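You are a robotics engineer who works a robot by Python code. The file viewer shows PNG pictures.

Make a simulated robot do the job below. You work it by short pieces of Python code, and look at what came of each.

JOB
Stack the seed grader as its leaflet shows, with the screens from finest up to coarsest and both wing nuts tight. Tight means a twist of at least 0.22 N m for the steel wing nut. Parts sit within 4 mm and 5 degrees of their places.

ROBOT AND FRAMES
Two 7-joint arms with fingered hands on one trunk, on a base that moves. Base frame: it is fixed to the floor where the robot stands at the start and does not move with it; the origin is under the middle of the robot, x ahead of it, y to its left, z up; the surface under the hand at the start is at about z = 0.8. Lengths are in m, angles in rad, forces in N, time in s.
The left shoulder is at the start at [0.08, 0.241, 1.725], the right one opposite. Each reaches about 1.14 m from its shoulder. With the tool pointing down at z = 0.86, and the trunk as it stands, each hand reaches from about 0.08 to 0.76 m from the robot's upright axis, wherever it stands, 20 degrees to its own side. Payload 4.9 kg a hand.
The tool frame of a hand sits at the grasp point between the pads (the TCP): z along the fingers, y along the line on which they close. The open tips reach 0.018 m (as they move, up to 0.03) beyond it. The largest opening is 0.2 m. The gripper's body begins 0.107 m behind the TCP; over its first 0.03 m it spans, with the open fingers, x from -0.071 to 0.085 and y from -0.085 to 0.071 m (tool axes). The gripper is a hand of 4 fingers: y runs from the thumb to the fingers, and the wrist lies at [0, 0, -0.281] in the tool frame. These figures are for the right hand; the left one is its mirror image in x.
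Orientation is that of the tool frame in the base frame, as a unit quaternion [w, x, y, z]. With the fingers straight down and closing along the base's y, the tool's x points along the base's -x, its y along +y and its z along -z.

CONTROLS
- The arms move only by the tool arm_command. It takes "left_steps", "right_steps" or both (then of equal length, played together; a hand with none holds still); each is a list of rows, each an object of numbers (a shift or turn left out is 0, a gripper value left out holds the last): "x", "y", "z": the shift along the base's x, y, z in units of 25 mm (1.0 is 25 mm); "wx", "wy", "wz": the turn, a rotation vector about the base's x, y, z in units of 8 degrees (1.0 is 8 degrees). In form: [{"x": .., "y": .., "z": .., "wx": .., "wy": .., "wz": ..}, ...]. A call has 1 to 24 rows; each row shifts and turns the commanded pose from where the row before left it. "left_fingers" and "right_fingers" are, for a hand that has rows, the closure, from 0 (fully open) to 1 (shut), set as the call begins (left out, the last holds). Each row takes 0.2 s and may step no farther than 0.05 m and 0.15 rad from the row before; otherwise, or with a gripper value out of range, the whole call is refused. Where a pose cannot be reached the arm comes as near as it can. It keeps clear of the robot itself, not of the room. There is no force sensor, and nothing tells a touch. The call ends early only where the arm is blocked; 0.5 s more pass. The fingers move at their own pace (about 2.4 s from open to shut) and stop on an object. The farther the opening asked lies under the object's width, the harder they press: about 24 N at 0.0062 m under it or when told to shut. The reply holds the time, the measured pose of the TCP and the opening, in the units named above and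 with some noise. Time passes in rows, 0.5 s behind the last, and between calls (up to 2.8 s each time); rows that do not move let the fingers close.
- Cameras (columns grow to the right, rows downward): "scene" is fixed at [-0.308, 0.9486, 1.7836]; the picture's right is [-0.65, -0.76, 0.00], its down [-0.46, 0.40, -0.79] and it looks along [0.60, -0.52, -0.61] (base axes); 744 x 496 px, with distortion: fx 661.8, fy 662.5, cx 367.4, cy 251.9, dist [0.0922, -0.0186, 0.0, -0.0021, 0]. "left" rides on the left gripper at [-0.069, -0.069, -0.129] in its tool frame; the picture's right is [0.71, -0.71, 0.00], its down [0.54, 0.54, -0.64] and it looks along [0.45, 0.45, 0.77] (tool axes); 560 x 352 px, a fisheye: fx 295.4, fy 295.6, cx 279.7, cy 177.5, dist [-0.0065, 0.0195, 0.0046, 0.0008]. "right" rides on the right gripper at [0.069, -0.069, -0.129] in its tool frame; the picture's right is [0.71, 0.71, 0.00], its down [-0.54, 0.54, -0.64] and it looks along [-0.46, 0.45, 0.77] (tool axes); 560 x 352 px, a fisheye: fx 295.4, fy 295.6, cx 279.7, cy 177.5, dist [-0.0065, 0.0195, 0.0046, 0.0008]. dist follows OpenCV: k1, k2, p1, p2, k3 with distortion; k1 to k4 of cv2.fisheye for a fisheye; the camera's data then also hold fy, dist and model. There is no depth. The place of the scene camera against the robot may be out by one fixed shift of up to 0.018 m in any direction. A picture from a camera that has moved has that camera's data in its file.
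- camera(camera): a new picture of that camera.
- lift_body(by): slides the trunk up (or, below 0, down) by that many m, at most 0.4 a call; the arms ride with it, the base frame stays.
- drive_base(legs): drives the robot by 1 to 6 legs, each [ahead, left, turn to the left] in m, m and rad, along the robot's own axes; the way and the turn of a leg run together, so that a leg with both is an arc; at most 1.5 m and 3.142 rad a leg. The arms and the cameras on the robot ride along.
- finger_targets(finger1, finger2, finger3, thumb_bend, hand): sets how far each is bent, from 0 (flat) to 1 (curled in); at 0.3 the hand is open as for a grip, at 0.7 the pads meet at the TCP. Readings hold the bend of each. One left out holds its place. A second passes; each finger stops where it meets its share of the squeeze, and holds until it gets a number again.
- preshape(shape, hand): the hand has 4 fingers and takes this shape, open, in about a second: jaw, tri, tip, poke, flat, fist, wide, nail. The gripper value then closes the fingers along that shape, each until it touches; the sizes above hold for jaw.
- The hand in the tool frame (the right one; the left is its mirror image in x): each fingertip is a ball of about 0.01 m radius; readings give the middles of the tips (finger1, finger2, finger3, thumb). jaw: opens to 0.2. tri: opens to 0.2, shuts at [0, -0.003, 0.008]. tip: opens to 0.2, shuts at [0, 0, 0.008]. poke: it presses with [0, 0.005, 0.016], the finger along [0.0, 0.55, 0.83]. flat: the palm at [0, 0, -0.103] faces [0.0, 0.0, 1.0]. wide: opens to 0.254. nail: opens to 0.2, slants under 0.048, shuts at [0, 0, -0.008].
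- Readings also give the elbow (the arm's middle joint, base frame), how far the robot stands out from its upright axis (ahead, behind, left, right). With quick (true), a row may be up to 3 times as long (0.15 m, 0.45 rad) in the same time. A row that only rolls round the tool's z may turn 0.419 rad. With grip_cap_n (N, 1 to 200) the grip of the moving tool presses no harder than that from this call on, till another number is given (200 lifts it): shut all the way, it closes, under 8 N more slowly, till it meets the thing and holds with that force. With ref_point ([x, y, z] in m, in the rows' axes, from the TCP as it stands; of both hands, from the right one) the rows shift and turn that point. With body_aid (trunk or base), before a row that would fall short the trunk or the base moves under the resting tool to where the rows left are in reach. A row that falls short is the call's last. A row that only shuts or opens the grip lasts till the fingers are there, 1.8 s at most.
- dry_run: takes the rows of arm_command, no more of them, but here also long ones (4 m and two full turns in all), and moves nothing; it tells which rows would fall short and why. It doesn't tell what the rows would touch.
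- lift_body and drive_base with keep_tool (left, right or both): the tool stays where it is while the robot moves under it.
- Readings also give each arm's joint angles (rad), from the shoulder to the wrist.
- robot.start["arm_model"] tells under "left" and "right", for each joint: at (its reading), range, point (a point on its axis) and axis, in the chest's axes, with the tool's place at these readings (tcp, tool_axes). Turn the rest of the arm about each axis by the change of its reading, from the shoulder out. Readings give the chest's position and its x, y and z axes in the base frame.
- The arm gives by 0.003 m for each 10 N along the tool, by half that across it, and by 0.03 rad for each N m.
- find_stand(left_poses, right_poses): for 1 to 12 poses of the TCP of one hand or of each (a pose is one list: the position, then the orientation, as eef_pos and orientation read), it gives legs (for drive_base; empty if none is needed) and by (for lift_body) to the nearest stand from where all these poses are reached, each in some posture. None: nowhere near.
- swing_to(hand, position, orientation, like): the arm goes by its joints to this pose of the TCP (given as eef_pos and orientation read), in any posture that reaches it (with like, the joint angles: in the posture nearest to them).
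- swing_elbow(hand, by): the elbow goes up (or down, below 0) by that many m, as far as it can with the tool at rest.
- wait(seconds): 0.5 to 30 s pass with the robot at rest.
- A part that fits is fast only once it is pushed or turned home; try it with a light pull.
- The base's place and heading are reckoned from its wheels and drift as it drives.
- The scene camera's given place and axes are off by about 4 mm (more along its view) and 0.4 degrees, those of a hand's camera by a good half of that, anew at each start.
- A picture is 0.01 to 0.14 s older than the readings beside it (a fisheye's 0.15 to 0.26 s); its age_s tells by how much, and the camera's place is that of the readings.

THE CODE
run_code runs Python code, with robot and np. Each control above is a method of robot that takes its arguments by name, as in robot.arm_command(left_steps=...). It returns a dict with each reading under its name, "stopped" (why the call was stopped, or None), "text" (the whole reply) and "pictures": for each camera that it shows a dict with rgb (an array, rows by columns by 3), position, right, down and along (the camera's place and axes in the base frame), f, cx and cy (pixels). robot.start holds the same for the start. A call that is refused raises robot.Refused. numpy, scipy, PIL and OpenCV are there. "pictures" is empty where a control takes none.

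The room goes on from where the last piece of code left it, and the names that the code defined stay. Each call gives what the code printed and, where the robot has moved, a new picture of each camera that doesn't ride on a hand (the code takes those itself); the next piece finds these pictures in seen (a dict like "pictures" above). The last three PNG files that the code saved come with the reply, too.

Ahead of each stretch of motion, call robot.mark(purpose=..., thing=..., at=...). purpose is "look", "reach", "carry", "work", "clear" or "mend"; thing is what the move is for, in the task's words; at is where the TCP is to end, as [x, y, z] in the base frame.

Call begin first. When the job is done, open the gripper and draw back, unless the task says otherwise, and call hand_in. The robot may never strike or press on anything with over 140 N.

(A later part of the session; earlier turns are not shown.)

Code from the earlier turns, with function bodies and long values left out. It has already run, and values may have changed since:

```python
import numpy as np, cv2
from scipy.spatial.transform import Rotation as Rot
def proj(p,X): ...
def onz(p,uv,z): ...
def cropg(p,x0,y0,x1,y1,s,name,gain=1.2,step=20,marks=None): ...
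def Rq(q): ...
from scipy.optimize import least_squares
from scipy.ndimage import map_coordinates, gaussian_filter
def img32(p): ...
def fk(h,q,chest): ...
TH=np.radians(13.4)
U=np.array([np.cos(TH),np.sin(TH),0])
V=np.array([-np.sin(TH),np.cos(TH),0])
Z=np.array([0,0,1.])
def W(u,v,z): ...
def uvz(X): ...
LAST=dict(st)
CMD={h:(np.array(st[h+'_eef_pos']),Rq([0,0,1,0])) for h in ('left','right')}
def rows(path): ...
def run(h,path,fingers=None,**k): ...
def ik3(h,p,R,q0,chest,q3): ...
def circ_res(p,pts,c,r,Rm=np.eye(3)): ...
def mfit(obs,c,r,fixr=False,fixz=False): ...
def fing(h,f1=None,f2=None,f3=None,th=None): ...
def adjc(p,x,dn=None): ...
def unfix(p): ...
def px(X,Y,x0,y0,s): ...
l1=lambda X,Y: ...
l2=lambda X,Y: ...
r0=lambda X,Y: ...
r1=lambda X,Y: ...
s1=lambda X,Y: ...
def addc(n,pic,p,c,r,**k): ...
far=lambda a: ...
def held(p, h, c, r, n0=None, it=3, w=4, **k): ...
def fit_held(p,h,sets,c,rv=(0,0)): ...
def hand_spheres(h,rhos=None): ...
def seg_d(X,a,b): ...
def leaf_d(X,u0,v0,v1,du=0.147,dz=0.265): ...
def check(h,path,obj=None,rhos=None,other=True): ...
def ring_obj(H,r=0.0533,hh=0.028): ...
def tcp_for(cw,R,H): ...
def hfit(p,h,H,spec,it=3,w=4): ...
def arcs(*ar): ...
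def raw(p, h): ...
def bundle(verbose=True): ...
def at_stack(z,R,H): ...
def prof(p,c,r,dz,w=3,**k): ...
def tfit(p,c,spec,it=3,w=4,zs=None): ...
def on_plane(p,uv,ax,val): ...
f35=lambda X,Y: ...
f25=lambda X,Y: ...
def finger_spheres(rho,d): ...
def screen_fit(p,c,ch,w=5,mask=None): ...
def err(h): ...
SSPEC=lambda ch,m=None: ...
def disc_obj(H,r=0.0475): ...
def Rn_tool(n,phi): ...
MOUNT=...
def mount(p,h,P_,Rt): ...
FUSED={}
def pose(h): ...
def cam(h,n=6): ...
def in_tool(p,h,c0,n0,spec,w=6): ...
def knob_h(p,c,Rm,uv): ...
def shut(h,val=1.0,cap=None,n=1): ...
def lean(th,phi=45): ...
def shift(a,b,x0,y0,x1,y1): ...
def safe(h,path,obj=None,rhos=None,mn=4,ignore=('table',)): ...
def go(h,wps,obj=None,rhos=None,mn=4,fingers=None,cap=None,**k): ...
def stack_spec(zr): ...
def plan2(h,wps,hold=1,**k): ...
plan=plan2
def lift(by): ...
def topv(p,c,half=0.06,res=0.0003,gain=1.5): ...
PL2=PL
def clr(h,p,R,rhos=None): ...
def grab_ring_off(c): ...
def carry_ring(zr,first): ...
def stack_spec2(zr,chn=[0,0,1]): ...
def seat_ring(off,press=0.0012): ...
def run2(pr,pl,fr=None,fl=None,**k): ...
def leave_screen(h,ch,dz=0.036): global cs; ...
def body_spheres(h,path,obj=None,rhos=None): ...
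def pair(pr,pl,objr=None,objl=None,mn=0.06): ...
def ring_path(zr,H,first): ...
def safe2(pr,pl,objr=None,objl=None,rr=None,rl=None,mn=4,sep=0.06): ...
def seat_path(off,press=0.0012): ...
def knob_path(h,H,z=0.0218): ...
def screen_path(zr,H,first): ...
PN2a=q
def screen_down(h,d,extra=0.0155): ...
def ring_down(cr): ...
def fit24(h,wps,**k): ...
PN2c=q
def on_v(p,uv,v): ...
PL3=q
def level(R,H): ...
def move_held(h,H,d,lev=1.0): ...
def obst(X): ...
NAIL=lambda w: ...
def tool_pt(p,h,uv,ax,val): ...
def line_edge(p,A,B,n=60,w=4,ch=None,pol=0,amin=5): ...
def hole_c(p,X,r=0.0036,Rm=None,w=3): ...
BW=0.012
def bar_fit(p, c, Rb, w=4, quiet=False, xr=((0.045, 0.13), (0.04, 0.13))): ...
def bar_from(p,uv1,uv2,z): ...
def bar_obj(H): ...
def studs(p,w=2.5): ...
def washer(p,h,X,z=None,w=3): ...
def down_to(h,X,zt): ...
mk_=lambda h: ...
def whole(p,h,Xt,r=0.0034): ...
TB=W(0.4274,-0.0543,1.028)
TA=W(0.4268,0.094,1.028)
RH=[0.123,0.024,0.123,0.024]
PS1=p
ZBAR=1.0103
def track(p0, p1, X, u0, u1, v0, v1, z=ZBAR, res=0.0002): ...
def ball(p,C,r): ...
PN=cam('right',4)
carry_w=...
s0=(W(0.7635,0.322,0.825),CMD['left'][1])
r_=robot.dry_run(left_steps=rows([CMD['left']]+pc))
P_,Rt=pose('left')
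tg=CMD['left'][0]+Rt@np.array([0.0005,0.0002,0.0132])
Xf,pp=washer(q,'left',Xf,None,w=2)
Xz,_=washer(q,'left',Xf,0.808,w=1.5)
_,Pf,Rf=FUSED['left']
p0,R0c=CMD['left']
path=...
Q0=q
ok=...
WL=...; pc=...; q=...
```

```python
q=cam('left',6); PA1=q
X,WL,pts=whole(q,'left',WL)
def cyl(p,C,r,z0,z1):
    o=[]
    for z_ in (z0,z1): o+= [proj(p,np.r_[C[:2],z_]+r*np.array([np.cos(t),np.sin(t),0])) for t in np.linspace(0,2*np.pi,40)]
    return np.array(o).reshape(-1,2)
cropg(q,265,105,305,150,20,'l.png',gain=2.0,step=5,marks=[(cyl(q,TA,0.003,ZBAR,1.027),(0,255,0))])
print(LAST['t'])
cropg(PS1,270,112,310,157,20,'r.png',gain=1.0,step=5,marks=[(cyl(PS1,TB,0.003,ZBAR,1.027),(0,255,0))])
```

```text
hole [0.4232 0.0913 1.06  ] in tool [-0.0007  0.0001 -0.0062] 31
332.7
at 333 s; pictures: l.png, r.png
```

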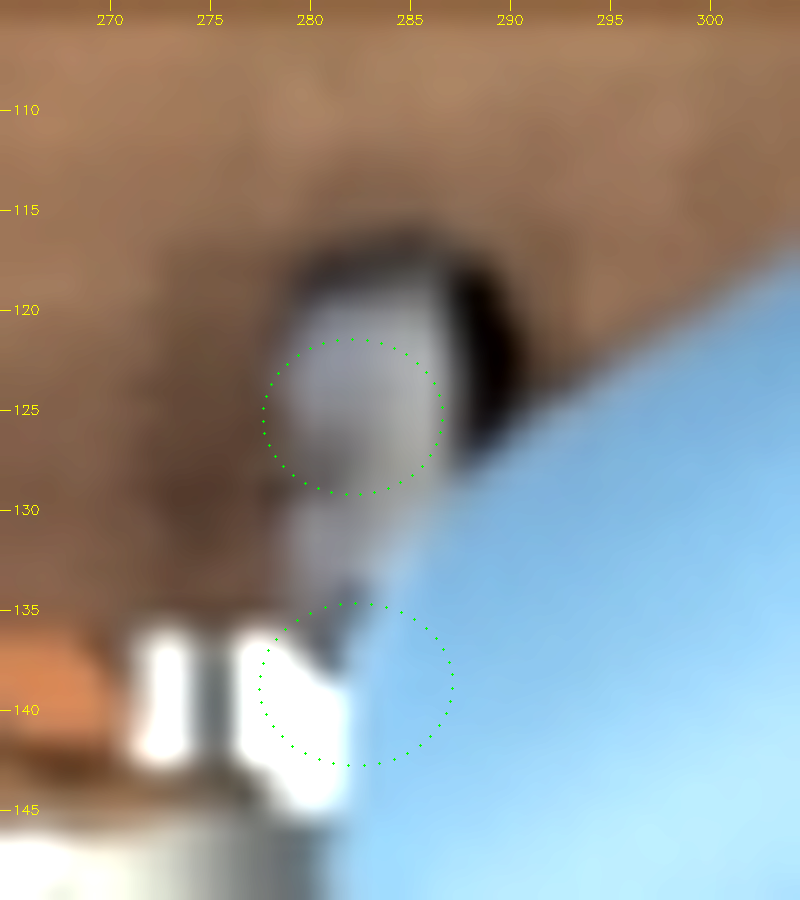

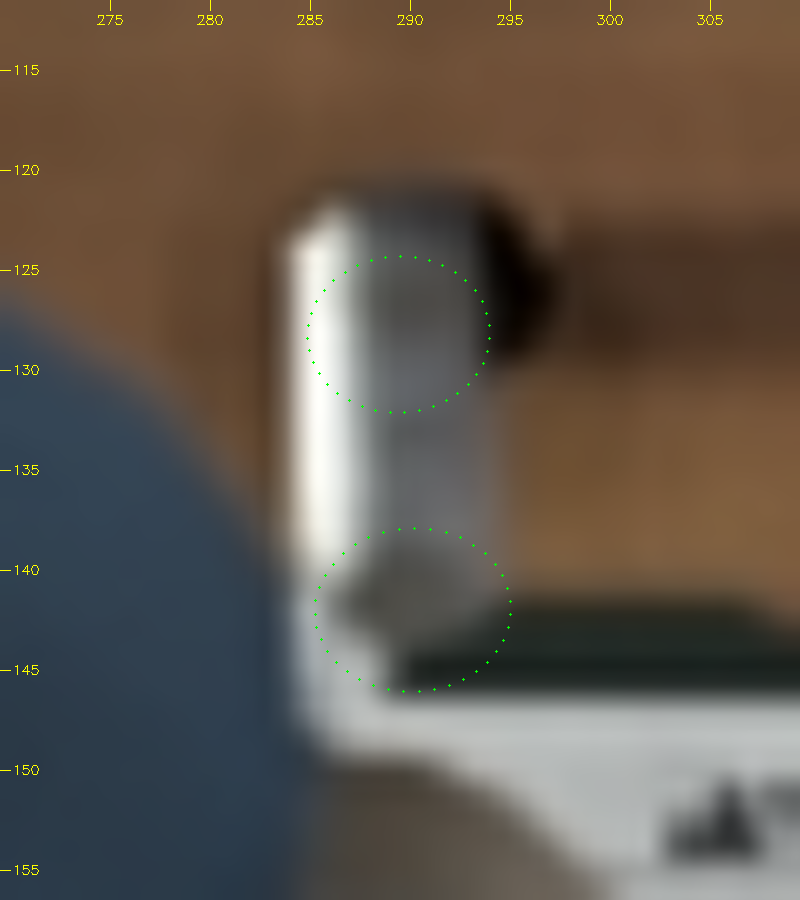

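```python
TAp=onz(q,[282.8,136.3],1.028); print(uvz(TAp), uvz(onz(PS1,[289.8,141.3],1.028)), uvz(TB))
_,Pf,Rf=FUSED['left']; Xh=Pf+Rf@WL; print('hole',uvz(Xh))
Xb=Xh+Rf[:,2]*0.008
d=TAp+Z*0.0025-Xb; print(uvz(d))
c0=CMD['left'][0]
path=plan('left',[(c0+d*[1,1,0]-Z*0.010,None),(c0+d,None)],v=0.007,rnd=0.004,hold=2)
robot.mark(purpose='carry',thing='washer',at=(c0+d).tolist())
run('left',path)
q=cam('left',6); PA2=q
X,WL,pts=whole(q,'left',WL); _,Pf,Rf=FUSED['left']; Xh=Pf+Rf@WL; print('hole',uvz(Xh))
cropg(q,250,110,320,190,11,'l.png',gain=1.7,step=5,marks=[pts,(cyl(q,TAp,0.003,ZBAR,1.028),(0,255,0))])
```

```text
[0.42436598 0.09427937 1.028     ] [ 0.4262094  -0.05457609  1.028     ] [ 0.4274 -0.0543  1.028 ]
hole [0.42323967 0.09125797 1.06002531]
[ 0.00113915  0.00305004 -0.02152537]
left t 334.6 uvz [0.4283 0.0951 1.0301] err mm [ 0.4 -1.9  1.6] rot err deg [-0.28  0.16 -0.09] w 0.0149
  bend [0.13, 0.73, 0.13, 0.62] tips [[-0.1342, -0.0001, -0.0043], [0.0004, 0.017, -0.0078], [0.1342, 0.0002, -0.0039], [-0.0001, -0.0162, -0.0077]]
  q [-0.906, -0.374, 0.559, 2.18, 0.204, -1.852, -0.117] elbow [0.0181, 0.3554, 1.2362] chest z 1.6637
hole [0.4278 0.0951 1.0369] in tool [-0.0006  0.0001 -0.0062] 28
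hole [0.42776311 0.09511274 1.03691021]
at 335 s; pictures: scene, l.png
```

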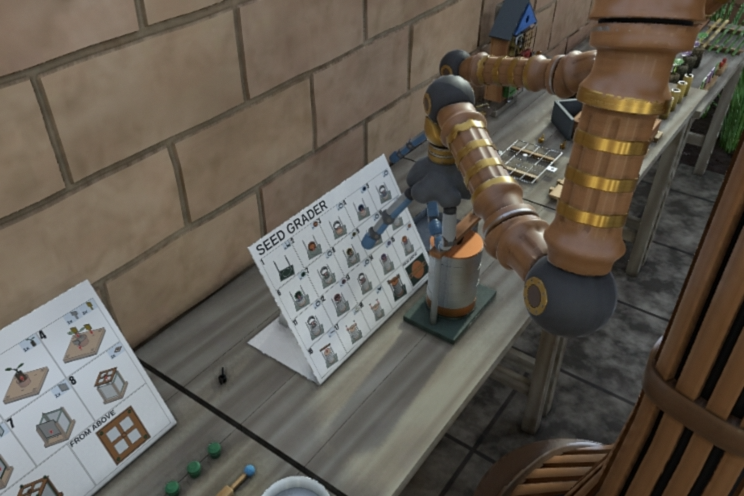

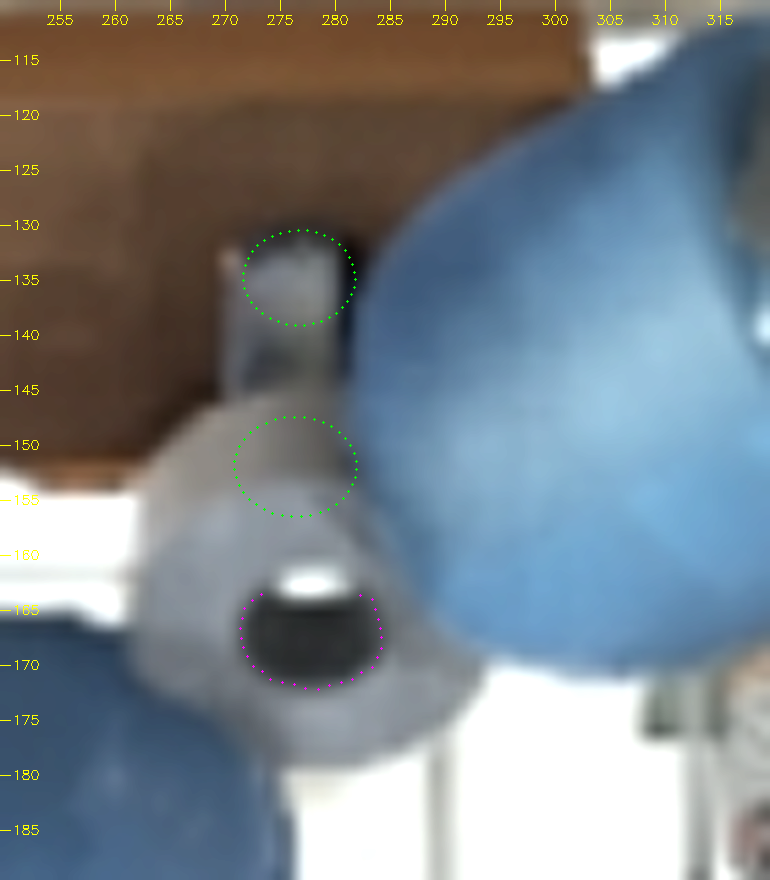

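```python
print(BW)
def edge_y(p,xs,y0,y1,ch=1):
    g=p['rgb'][:,:,ch].astype(float); out=[]
    for x in xs:
        c=g[y0:y1,x]; d=np.abs(np.diff(c)); i=np.argmax(d); lo=max(i-2,0); hi=min(i+3,len(d)); out.append([x,y0+0.5+(d[lo:hi]*np.arange(lo,hi)).sum()/d[lo:hi].sum()])
    return np.array(out)
cropg(PA1,200,85,330,165,7,'a1.png',gain=1.5,step=10); cropg(PA2,200,95,330,175,7,'a2.png',gain=1.5,step=10)
```

```text
0.012
at 335 s; pictures: a1.png, a2.png
```

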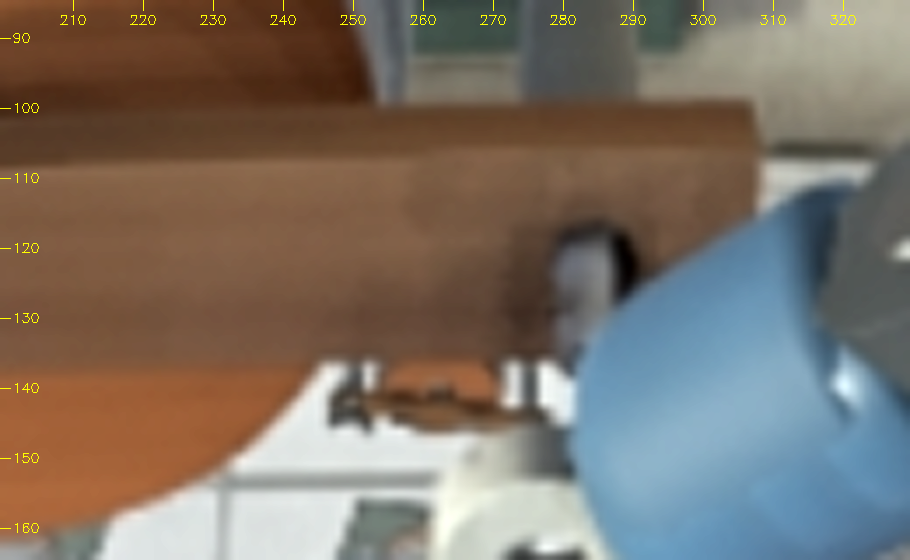

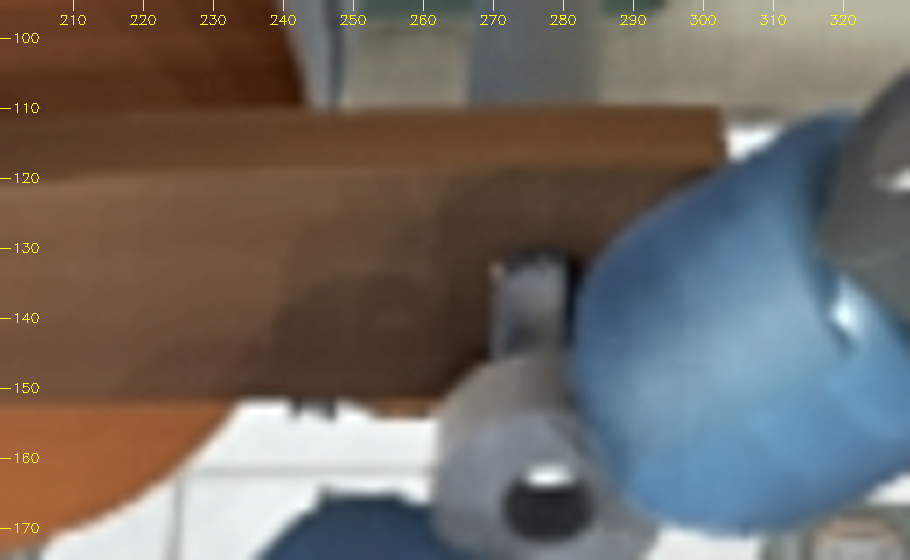

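```python
Rl=pose('left')[1]
def tcp_of(p,h,Rt): return p['position']-Rt@MOUNT[h][0]
def rel(p,uv,dz,h='left'):
    # point at height dz relative to the TCP; returns offset from TCP in uvz
    T=tcp_of(p,h,pose(h)[1]); return uvz(onz(p,uv,T[2]+dz)-T)
e1f=edge_y(PA1,[254,255,256,260,262,264,266],131,139); e1n=edge_y(PA1,range(230,255,3),103,112); e1b=edge_y(PA1,range(293,304,2),95,103)
e2f=edge_y(PA2,[235,237,239,249,250],147,156); e2n=edge_y(PA2,range(265,296,3),115,123); e2b=edge_y(PA2,range(288,300,2),106,114)
for nm,p,zt,ef,en,eb in (('1',PA1,1.0524,e1f,e1n,e1b),('2',PA2,1.0309,e2f,e2n,e2b)):
    F=np.array([rel(p,x,ZBAR-zt) for x in ef]); N=np.array([rel(p,x,ZBAR-zt) for x in en]); B=np.array([rel(p,x,ZBAR-0.01-zt) for x in eb])
    print(nm,'far',F.mean(0).round(4),'near',N.mean(0).round(4),'bottom',B.mean(0).round(4),'mid',((F[:,0].mean()+N[:,0].mean())/2).round(4))
print('tip1',rel(PA1,[282.8,136.3],1.028-1.0524).round(4),'stud2',rel(PA2,[275.1,140],1.016-1.0309).round(4),'stud1',rel(PA1,[282.75,125],1.015-1.0524).round(4))
print('hole in uvz',uvz(Rl@WL).round(4), uvz(Rl@(WL+[0,0,.008])).round(4))
```

```text
1 far [ 0.0099 -0.013  -0.0421] near [-0.0128 -0.0235 -0.0421] bottom [-0.0139  0.013  -0.0521] mid -0.0015
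2 far [ 0.0076 -0.023  -0.0206] near [-0.0162  0.0007 -0.0206] bottom [-0.0167  0.0085 -0.0306] mid -0.0043
tip1 [-0.0013  0.0027 -0.0244] stud2 [-0.0048 -0.0022 -0.0149] stud1 [-0.0019  0.0027 -0.0374]
hole in uvz [-0.0003 -0.0004  0.0062] [-0.0003 -0.0005 -0.0018]
at 335 s; pictures: none, as the robot has not moved
```

```python
c0=CMD['left'][0]; d=-0.0037*U-0.0017*V; Rc_=CMD['left'][1]
path=[(c0+d*f+Z*z_,Rc_) for f,z_ in ((0,0),(0.4,0.003),(0.9,0.0055),(1,0.005),(1,0.003),(1,0.0012),(1,0.0006),(1,0.0005))]
run('left',path)
q=cam('left',6); PA3=q
X,WL,pts=whole(q,'left',WL)
zt=CMD['left'][0][2]+0.0024
ef=edge_y(q,[238,240,242],147,158); en=edge_y(q,range(265,296,3),115,126); eb=edge_y(q,range(290,302,2),106,117)
F=np.array([rel(q,x,ZBAR-zt) for x in ef]); N=np.array([rel(q,x,ZBAR-zt) for x in en]); B=np.array([rel(q,x,ZBAR-0.01-zt) for x in eb])
print('far',F.mean(0).round(4),'near',N.mean(0).round(4),'bottom',B.mean(0).round(4))
_,Pf,Rf=FUSED['left']; Xh=Pf+Rf@WL
cropg(q,230,100,320,190,10,'l.png',gain=1.7,step=5,marks=[pts,(cyl(q,Xh,0.003,Pf[2]+ZBAR-zt,Pf[2]+1.028-zt),(0,255,0))])
```

```text
left t 336.3 uvz [0.4236 0.0931 1.0303] err mm [-0.6 -2.3  1.3] rot err deg [-0.28  0.16 -0.09] w 0.0149
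  bend [0.13, 0.73, 0.13, 0.62] tips [[-0.1342, -0.0001, -0.0043], [0.0004, 0.017, -0.0078], [0.1342, 0.0002, -0.0039], [-0.0001, -0.0162, -0.0077]]
  q [-0.904, -0.379, 0.545, 2.187, 0.202, -1.85, -0.105] elbow [0.0145, 0.3569, 1.2353] chest z 1.6637
hole [0.4227 0.0933 1.037 ] in tool [-0.0006  0.     -0.0062] 28
far [ 0.0108 -0.0245 -0.0211] near [-0.0165  0.0007 -0.0211] bottom [-0.013   0.0098 -0.0311]
at 336 s; pictures: scene, l.png
```

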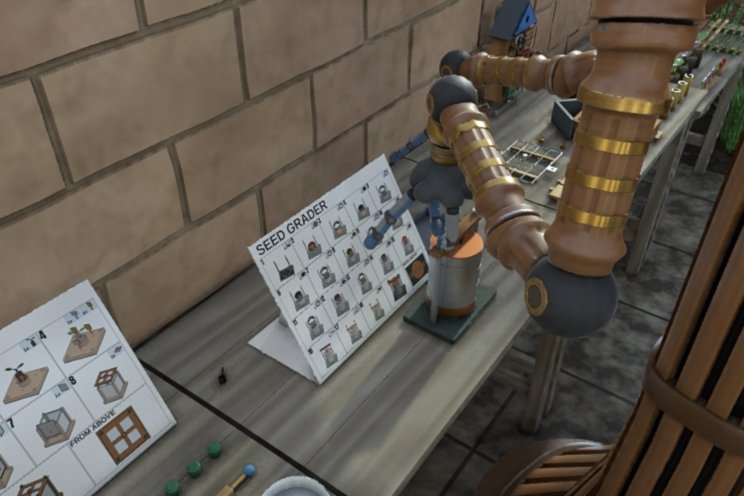

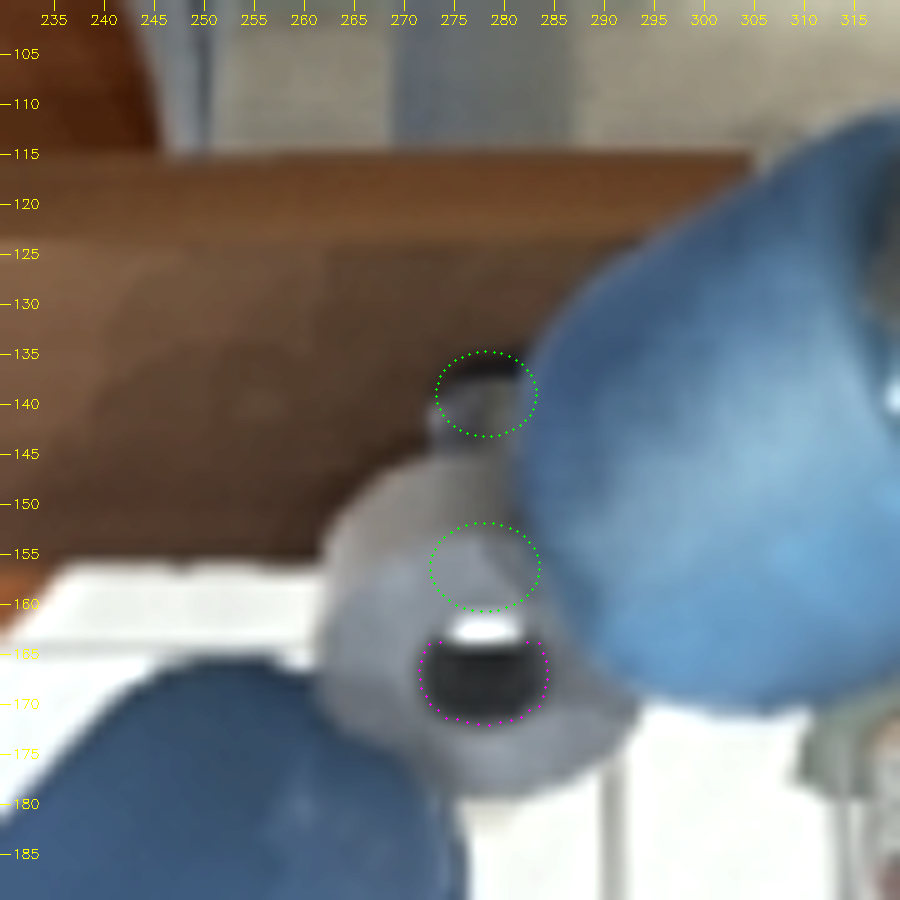

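```python
for nm,p,z_,ys,xs in (('1',PA1,1.0524,(106,116,135.7),282.75),('2',PA2,1.0309,(118.4,129.7,151.7),275.1),('3',PA3,zt,(123.5,134.7,156.4),277.6)):
    print(nm,[rel(p,[xs,y],ZBAR-z_).round(4).tolist() for y in ys])
print(rel(PA3,[278.2,139.0],ZBAR-zt), rel(PA1,[282.8,136.3],1.028-1.0524), rel(PA1,[282.8,138.6],1.028-1.0524))
print(proj(PA3,np.r_[Xh[:2],Pf[2]+ZBAR-zt]))
# stud A in the right hand's picture PS1
cropg(PS1,400,90,560,190,6,'r.png',gain=1.0,step=10,marks=[(cyl(PS1,TA,0.003,ZBAR,1.028),(0,255,0))])
```

```text
1 [[-0.0134, 0.0026, -0.0421], [-0.0061, 0.0026, -0.0421], [0.0092, 0.0027, -0.0421]]
2 [[-0.016, -0.0023, -0.0206], [-0.0084, -0.0023, -0.0206], [0.0074, -0.0025, -0.0206]]
3 [[-0.0123, -0.0007, -0.0211], [-0.0046, -0.0007, -0.0211], [0.0114, -0.0008, -0.0211]]
[-0.00154563 -0.00039722 -0.02107463] [-0.00140028  0.00252981 -0.0244    ] [ 0.00027002  0.00253832 -0.0244    ]
[[278.15712472 138.95020514]]
at 336 s; pictures: r.png
```

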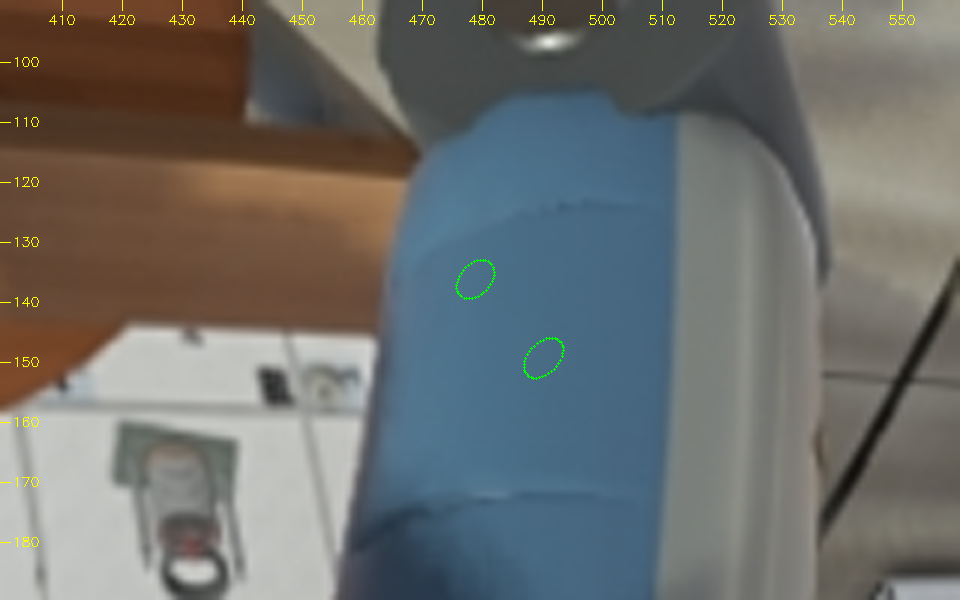

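```python
print(MOUNT['left'][0], (PA3['position']-Pf)@Rf)
CM={'left':(PA3['position']-Pf)@Rf}
_,Pr_,Rr_=FUSED['right']; CM['right']=(PN['position']-Pr_)@Rr_
CR={'left':Rf.T@np.c_[PA3['right'],PA3['down'],PA3['along']],'right':Rr_.T@np.c_[PN['right'],PN['down'],PN['along']]}
def frame_of(p,h):
    Rt=np.c_[p['right'],p['down'],p['along']]@CR[h].T; return p['position']-Rt@CM[h],Rt
def rel(p,uv,dz,h='left'):
    T,_=frame_of(p,h); return uvz(onz(p,uv,T[2]+dz)-T)
for nm,p,z_,ys,xs in (('1',PA1,1.0524,(106,116,135.7),282.75),('2',PA2,1.0309,(118.4,129.7,151.7),275.1),('3',PA3,zt,(123.5,134.7,156.4),277.6)):
    print(nm,uvz(frame_of(p,'left')[0]).round(4),[rel(p,[xs,y],ZBAR-z_).round(4).tolist() for y in ys])
print(rel(PA3,[278.2,139.0],ZBAR-zt), rel(PA1,[282.8,136.3],1.028-1.0524))
```

```text
[-0.069 -0.069 -0.129] [-0.06770314 -0.06776017 -0.12807284]
1 [0.4237 0.0918 1.0538] [[-0.012, 0.0025, -0.0421], [-0.0047, 0.0025, -0.0421], [0.0104, 0.0026, -0.0421]]
2 [0.4281 0.0955 1.0307] [[-0.0147, -0.0021, -0.0206], [-0.0071, -0.0022, -0.0206], [0.0086, -0.0023, -0.0206]]
3 [0.4231 0.0936 1.0308] [[-0.011, -0.0007, -0.0211], [-0.0034, -0.0007, -0.0211], [0.0125, -0.0008, -0.0211]]
[-0.00034656 -0.00035841 -0.02107463] [-0.00017625  0.00242367 -0.0244    ]
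at 336 s; pictures: none, as the robot has not moved
```

```python
c0=CMD['left'][0]; d=0.0012*U-0.0003*V
path=[(c0+d*f+Z*z_,Rc_) for f,z_ in ((0,0),(0.7,0.002),(1,0.002),(1,0.0005),(1,-0.001),(1,-0.0022),(1,-0.0034),(1,-0.0046),(1,-0.0055),(1,-0.006))]
run('left',path)
q=cam('left',6); PA4=q
try: X,WL2,pts=whole(q,'left',WL)
except Exception as e: print(e)
cropg(q,240,120,320,200,11,'l.png',gain=1.7,step=5)
```

```text
left t 338.2 uvz [0.4248 0.0933 1.0253] err mm [-0.7 -1.8  2.3] rot err deg [-0.28  0.16 -0.09] w 0.0149
  bend [0.13, 0.73, 0.13, 0.62] tips [[-0.1342, -0.0001, -0.0043], [0.0008, 0.0176, -0.0092], [0.1342, 0.0002, -0.0039], [-0.0001, -0.0162, -0.0077]]
  q [-0.902, -0.377, 0.545, 2.171, 0.201, -1.838, -0.108] elbow [0.0165, 0.3604, 1.2367] chest z 1.6637
hole [0.4244 0.0928 1.032 ] in tool [-0.0004 -0.     -0.0062] 36
at 338 s; pictures: scene, l.png
```

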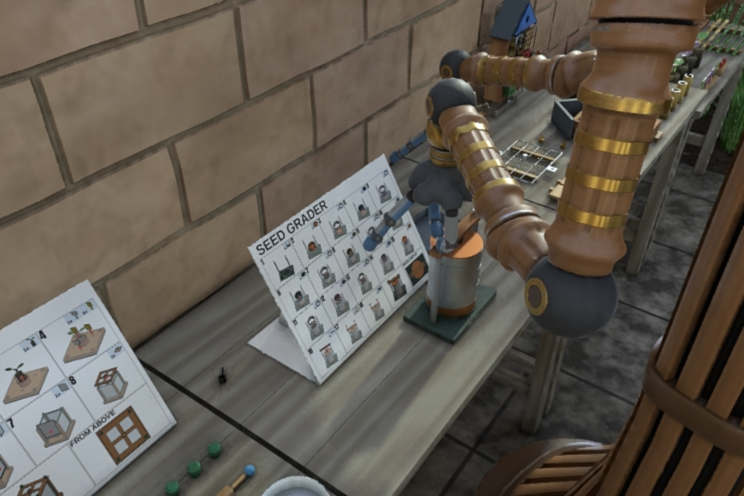

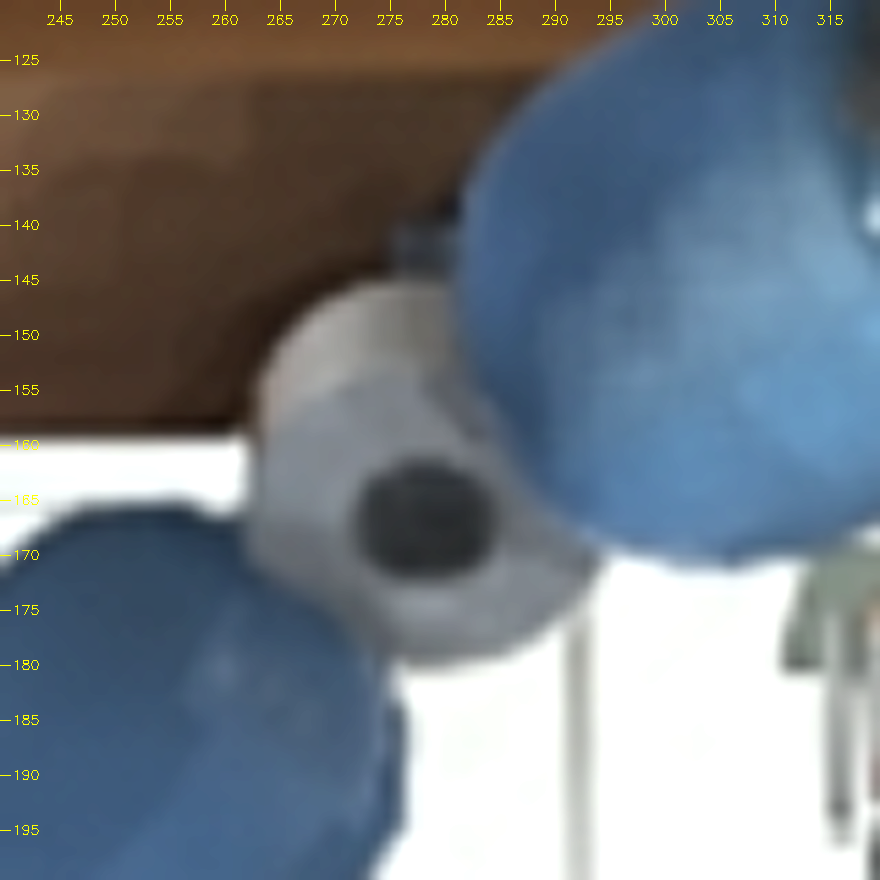

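```python
c0=CMD['left'][0]; d=0.0004*V
path=[(c0+d*f+Z*z_,Rc_) for f,z_ in ((0,0),(0.7,-0.0015),(1,-0.004),(1,-0.007),(1,-0.0095),(1,-0.0108),(1,-0.011))]
run('left',path)
q=cam('left',6); PA5=q
cropg(q,240,120,320,200,11,'l.png',gain=1.7,step=5)
q2=PL2
for nm in ('PL2','PL3'):
    p=globals()[nm]; uv=proj(p,W(0.673,0.459,0.808))[0]; print(nm,uv,uvz(p['position']))
    x0,y0=int(uv[0])-30,int(uv[1])-30
    cropg(p,max(x0,0),max(y0,0),x0+60,y0+60,10,nm+'.png',gain=1.8,step=10)
```

```text
left t 339.9 uvz [0.4238 0.0931 1.0157] err mm [-1.6 -2.3  3.7] rot err deg [-0.28  0.16 -0.09] w 0.0099
  bend [0.0, 0.75, 0.0, 0.63] tips [[-0.1419, -0.0002, -0.0088], [-0.0004, 0.0119, -0.0099], [0.1435, 0.0002, -0.0104], [0.0003, -0.0138, -0.008]]
  q [-0.901, -0.382, 0.536, 2.154, 0.199, -1.812, -0.106] elbow [0.0151, 0.3586, 1.2358] chest z 1.6637
PL2 [258.92719918 146.76262379] [0.44420325 0.50814043 1.15040867]
PL3 [221.16802073   7.03050912] [0.67713035 0.51019573 1.03921343]
at 340 s; pictures: scene, l.png, PL2.png, PL3.png
```

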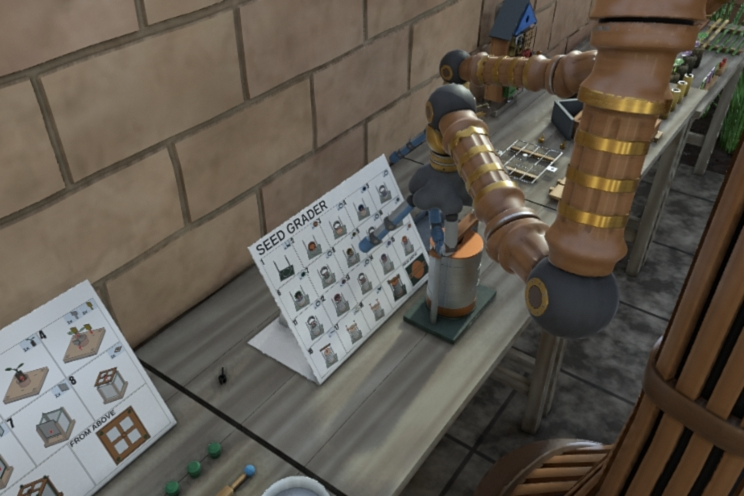

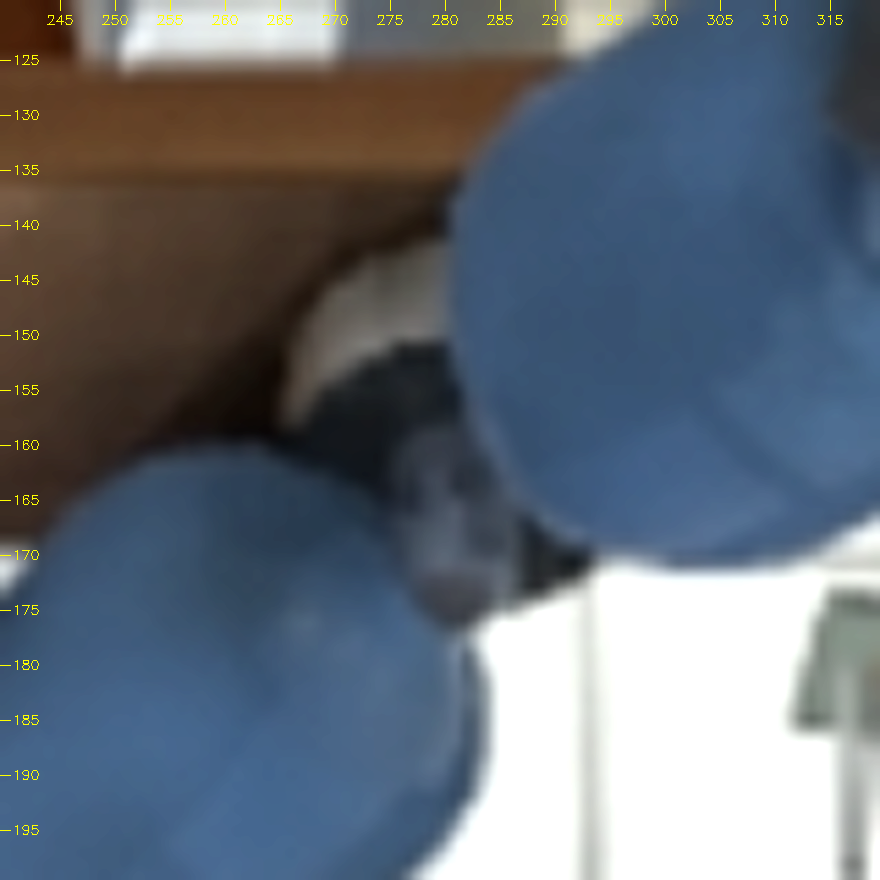

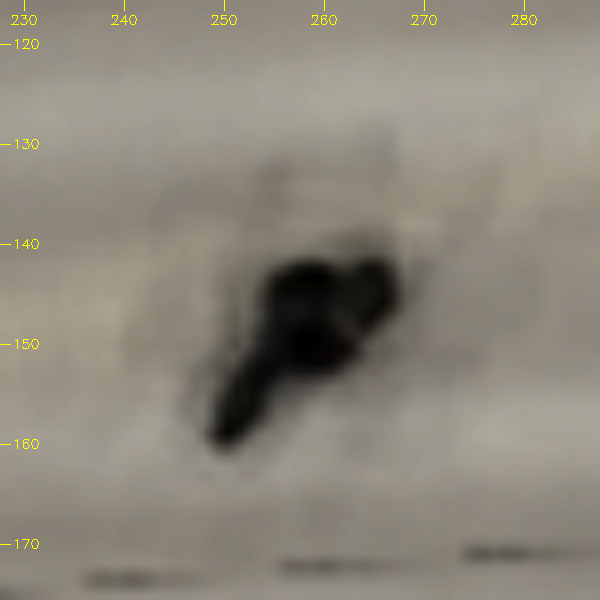

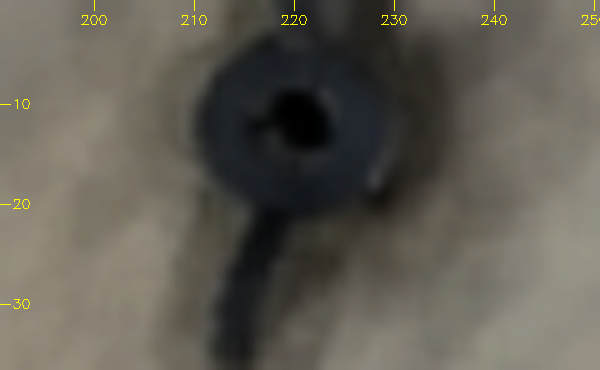

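```python
a,b=onz(PL2,[249.7,159.3],0.817),onz(PL2,[266,143.8],0.817); d=uvz(a-b); print(uvz((a+b)/2),np.linalg.norm(d),np.degrees(np.arctan2(d[1],d[0])))
a,b=onz(PL3,[220.3,11.8],0.812),onz(PL3,[213.8,34],0.817); d=uvz(b-a); print(uvz(a),np.degrees(np.arctan2(d[1],d[0])))
PN=cam('right',10)
cropg(PN,250,80,320,125,14,'r.png',gain=3.0,step=5)
for nm in ('PN2a','PN2c'):
    p=globals()[nm]; uv=proj(p,W(0.661,-0.352,0.808))[0]; print(nm,uv,uvz(p['position']))
    x0,y0=int(uv[0])-25,int(uv[1])-25
    cropg(p,max(x0,0),max(y0,0),x0+50,y0+50,14,nm+'.png',gain=2.0,step=5)
print(uvz(PN['position']))
```

```text
[0.67500289 0.45751443 0.817     ] 0.03526398968705725 -47.23964507179391
[0.67549718 0.45696482 0.812     ] -54.42030090333006
PN2a [389.46316166 181.32761923] [ 0.44665554 -0.29925013  1.02777368]
PN2c [392.87223752 195.00464736] [ 0.45061675 -0.29803272  1.00493493]
[ 0.62437237 -0.44474615  1.01189857]
at 340 s; pictures: r.png, PN2a.png, PN2c.png
```

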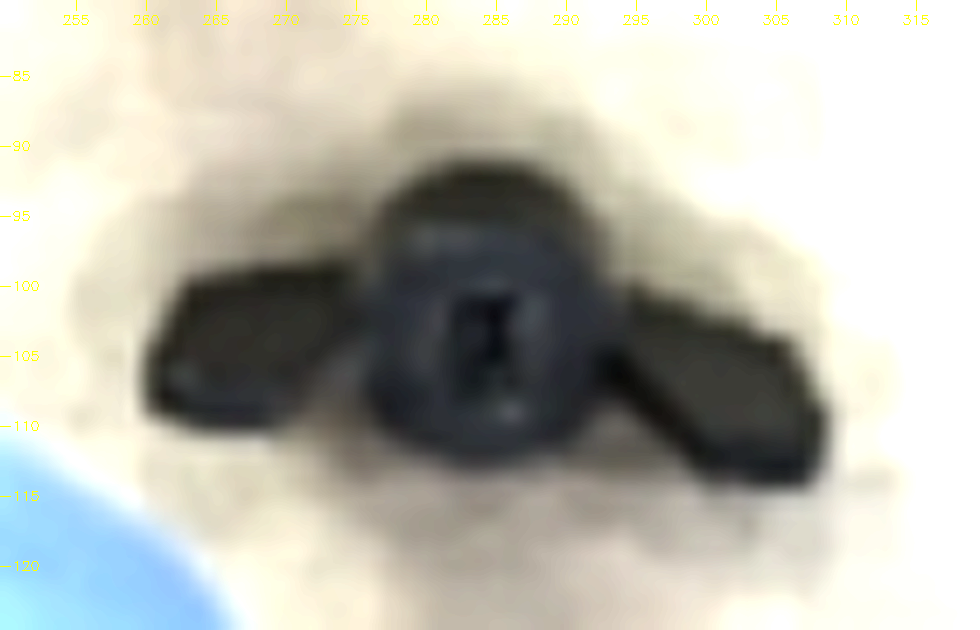

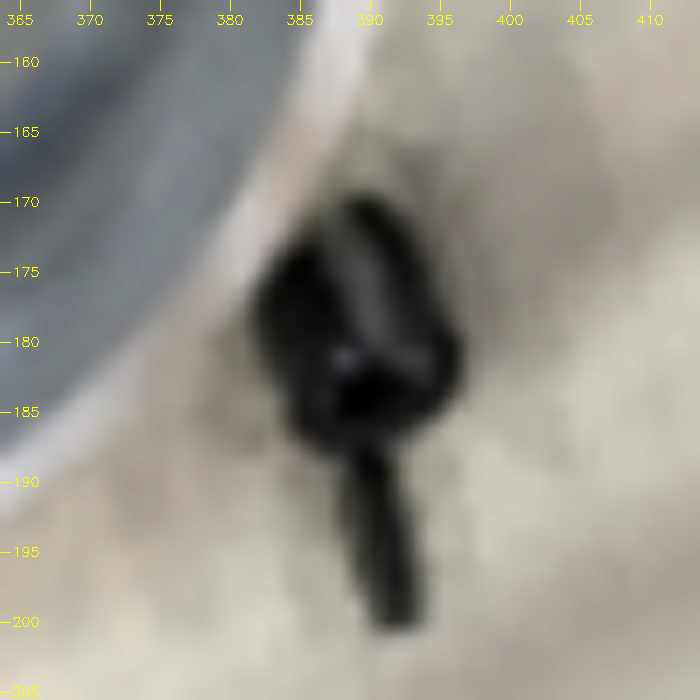

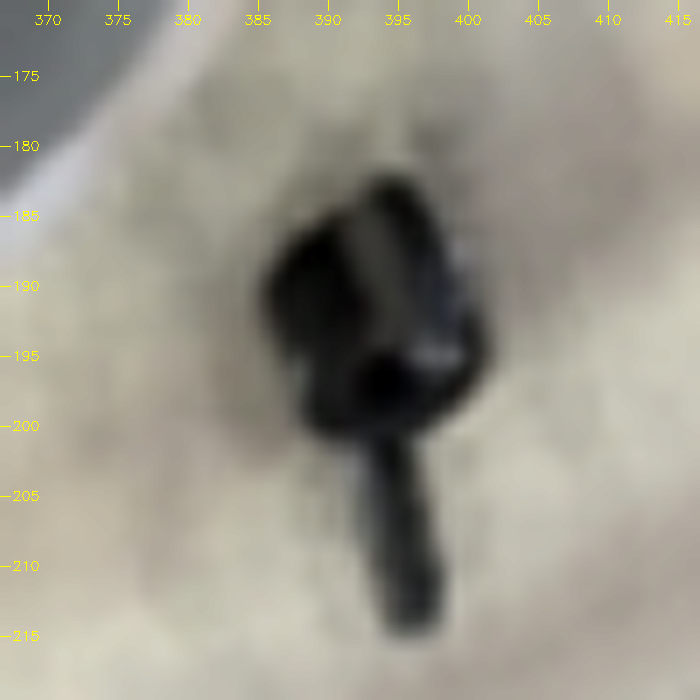

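```python
from scipy.optimize import minimize
from scipy.spatial import ConvexHull
def nut_parts(m):
    rb,hb,t=m['rb'],m['hb'],m['t']; a=np.linspace(0,2*np.pi,32,endpoint=False)
    boss=np.r_[np.c_[rb*np.cos(a),rb*np.sin(a),0*a],np.c_[rb*np.cos(a),rb*np.sin(a),0*a+hb]]
    w=np.array(m['w']); wing=np.r_[np.c_[w[:,0],0*w[:,0]+t/2,w[:,1]],np.c_[w[:,0],0*w[:,0]-t/2,w[:,1]]]
    return [boss,wing,wing*[-1,-1,1]]
def nut_mask(p,box,C,Rn,m,s=8):
    x0,y0,x1,y1=box; im=np.zeros(((y1-y0)*s,(x1-x0)*s),np.uint8)
    for P in nut_parts(m):
        uv=(proj(p,C+P@Rn.T)-[x0,y0]+0.5)*s-0.5; hh=cv2.convexHull((uv*16).astype(np.int32)); cv2.fillConvexPoly(im,hh,255,cv2.LINE_AA,4)
    return gaussian_filter(cv2.resize(im.astype(np.float32)/255,None,fx=1/s,fy=1/s,interpolation=cv2.INTER_AREA),0.7)
def Rhead(deg): return Rot.from_euler('z',TH+np.radians(deg)).as_matrix()
def dark(p,box,lo=28,hi=70):
    x0,y0,x1,y1=box; g=img32(p)[y0:y1,x0:x1].mean(2); return np.clip((hi-g)/(hi-lo),0,1)
views=[(PN,(254,84,316,120)),(PN2a,(378,164,402,206)),(PN2c,(381,177,407,220))]
print([np.percentile(img32(p)[b[1]:b[3],b[0]:b[2]].mean(2),[5,20,50,80]).round() for p,b in views])
C0=onz(PN,[284.3,104.3],0.809); print(uvz(C0))
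def unpack(x):
    m=dict(rb=x[3]/1000,hb=x[4]/1000,t=x[5]/1000,w=np.array(x[6:16]).reshape(5,2)/1000); return m
def res(x):
    m=unpack(x); o=[]
    for i,(p,b) in enumerate(views):
        C=np.r_[C0[:2]+x[:2]/1000,0.8]
        if i: C=C+np.r_[x[14+2*i:16+2*i]/1000,0]
        o.append((nut_mask(p,b,C,Rhead(x[2]),m)-dark(p,b,35,85)).ravel())
    return np.r_[np.concatenate(o),0.05*(x[6:16]-x0_[6:16])]
x0_=np.array([0,0,-30,6.6,9,3, 6,3, 16,8, 18,16, 12,17, 6,9, 0,0,0,0],float)
so=least_squares(res,x0_,diff_step=None,jac=lambda x:np.array([(res(x+0.15*e)-res(x-0.15*e))/0.3 for e in np.eye(len(x))]).T,max_nfev=30)
print(so.x.round(2),so.cost); NM=unpack(so.x)
def nut_marks(p,C,Rn,m):
    o=[]
    for P in nut_parts(m):
        uv=proj(p,C+P@Rn.T); hh=uv[ConvexHull(uv).vertices]
        for a,b in zip(hh,np.roll(hh,-1,0)): o+=list(a+(b-a)*np.linspace(0,1,max(2,int(np.linalg.norm(b-a)*1.5)))[:,None])
    return np.array(o)
CN2=np.r_[C0[:2]+so.x[:2]/1000,0.8]; HN2=so.x[2]; print(uvz(CN2),HN2)
cropg(PN,250,80,320,125,14,'r.png',gain=2.0,step=5,marks=[nut_marks(PN,CN2,Rhead(HN2),NM)])
cropg(PN2c,370,172,420,222,14,'c.png',gain=2.0,step=5,marks=[nut_marks(PN2c,CN2+np.r_[so.x[18:20]/1000,0],Rhead(HN2),NM)])
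```

```text
[array([14., 19., 62., 83.]), array([11., 30., 70., 89.]), array([10., 30., 71., 89.])]
[ 0.66243768 -0.35437944  0.809     ]
[  0.74   1.9  -33.23  11.11   3.73   3.09  10.31  -7.12  18.45   2.36
  18.45  15.7    7.06  19.45   6.35   5.91   0.75   0.67   0.21   1.38] 77.75963668263267
[ 0.66360224 -0.35270351  0.8       ] -33.2282706718515
at 340 s; pictures: r.png, c.png
```

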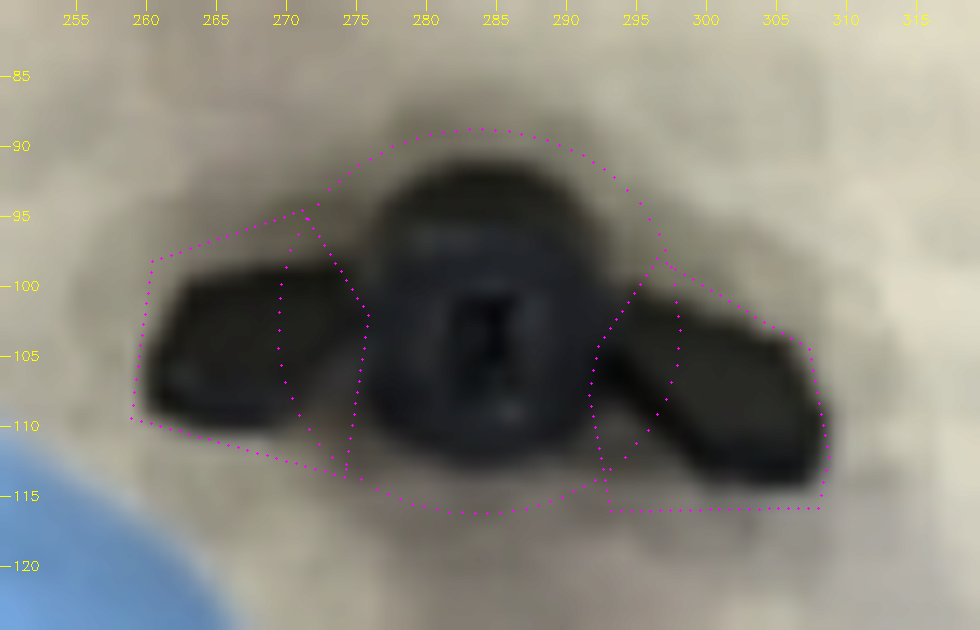

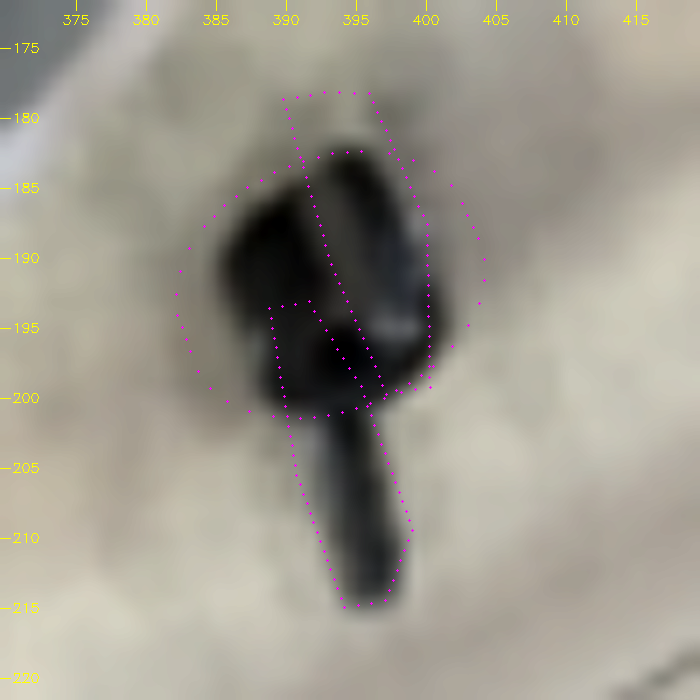

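```python
def res(x):
    m=unpack(x); o=[]
    for i,(p,b) in enumerate(views):
        C=np.r_[C0[:2]+x[:2]/1000,0.8]
        if i: C=C+np.r_[x[14+2*i:16+2*i]/1000,0]
        o.append((nut_mask(p,b,C,Rhead(x[2]),m)-(dark(p,b,19,38) if i==0 else dark(p,b,24,50))).ravel())
    return np.r_[np.concatenate(o),0.1*(x[6:16]-x0_[6:16])]
so=least_squares(res,x0_,jac=lambda x:np.array([(res(x+0.15*e)-res(x-0.15*e))/0.3 for e in np.eye(len(x))]).T,max_nfev=30)
print(so.x.round(2),so.cost); NM=unpack(so.x)
CN2=np.r_[C0[:2]+so.x[:2]/1000,0.8]; HN2=so.x[2]; print(uvz(CN2),HN2)
cropg(PN,250,80,320,125,14,'r.png',gain=2.0,step=5,marks=[nut_marks(PN,CN2,Rhead(HN2),NM)])
cropg(PN2c,370,172,420,222,14,'c.png',gain=2.0,step=5,marks=[nut_marks(PN2c,CN2+np.r_[so.x[18:20]/1000,0],Rhead(HN2),NM)])
```

```text
[  0.23   0.19 -31.53   7.05   9.54   1.81   8.19   0.04  16.71   7.45
  17.62  17.82  12.73  20.24   4.29  11.47  -1.49   1.97  -1.6    3.05] 17.417142262914158
[ 0.66270658 -0.35424802  0.8       ] -31.531761316145474
at 340 s; pictures: r.png, c.png
```

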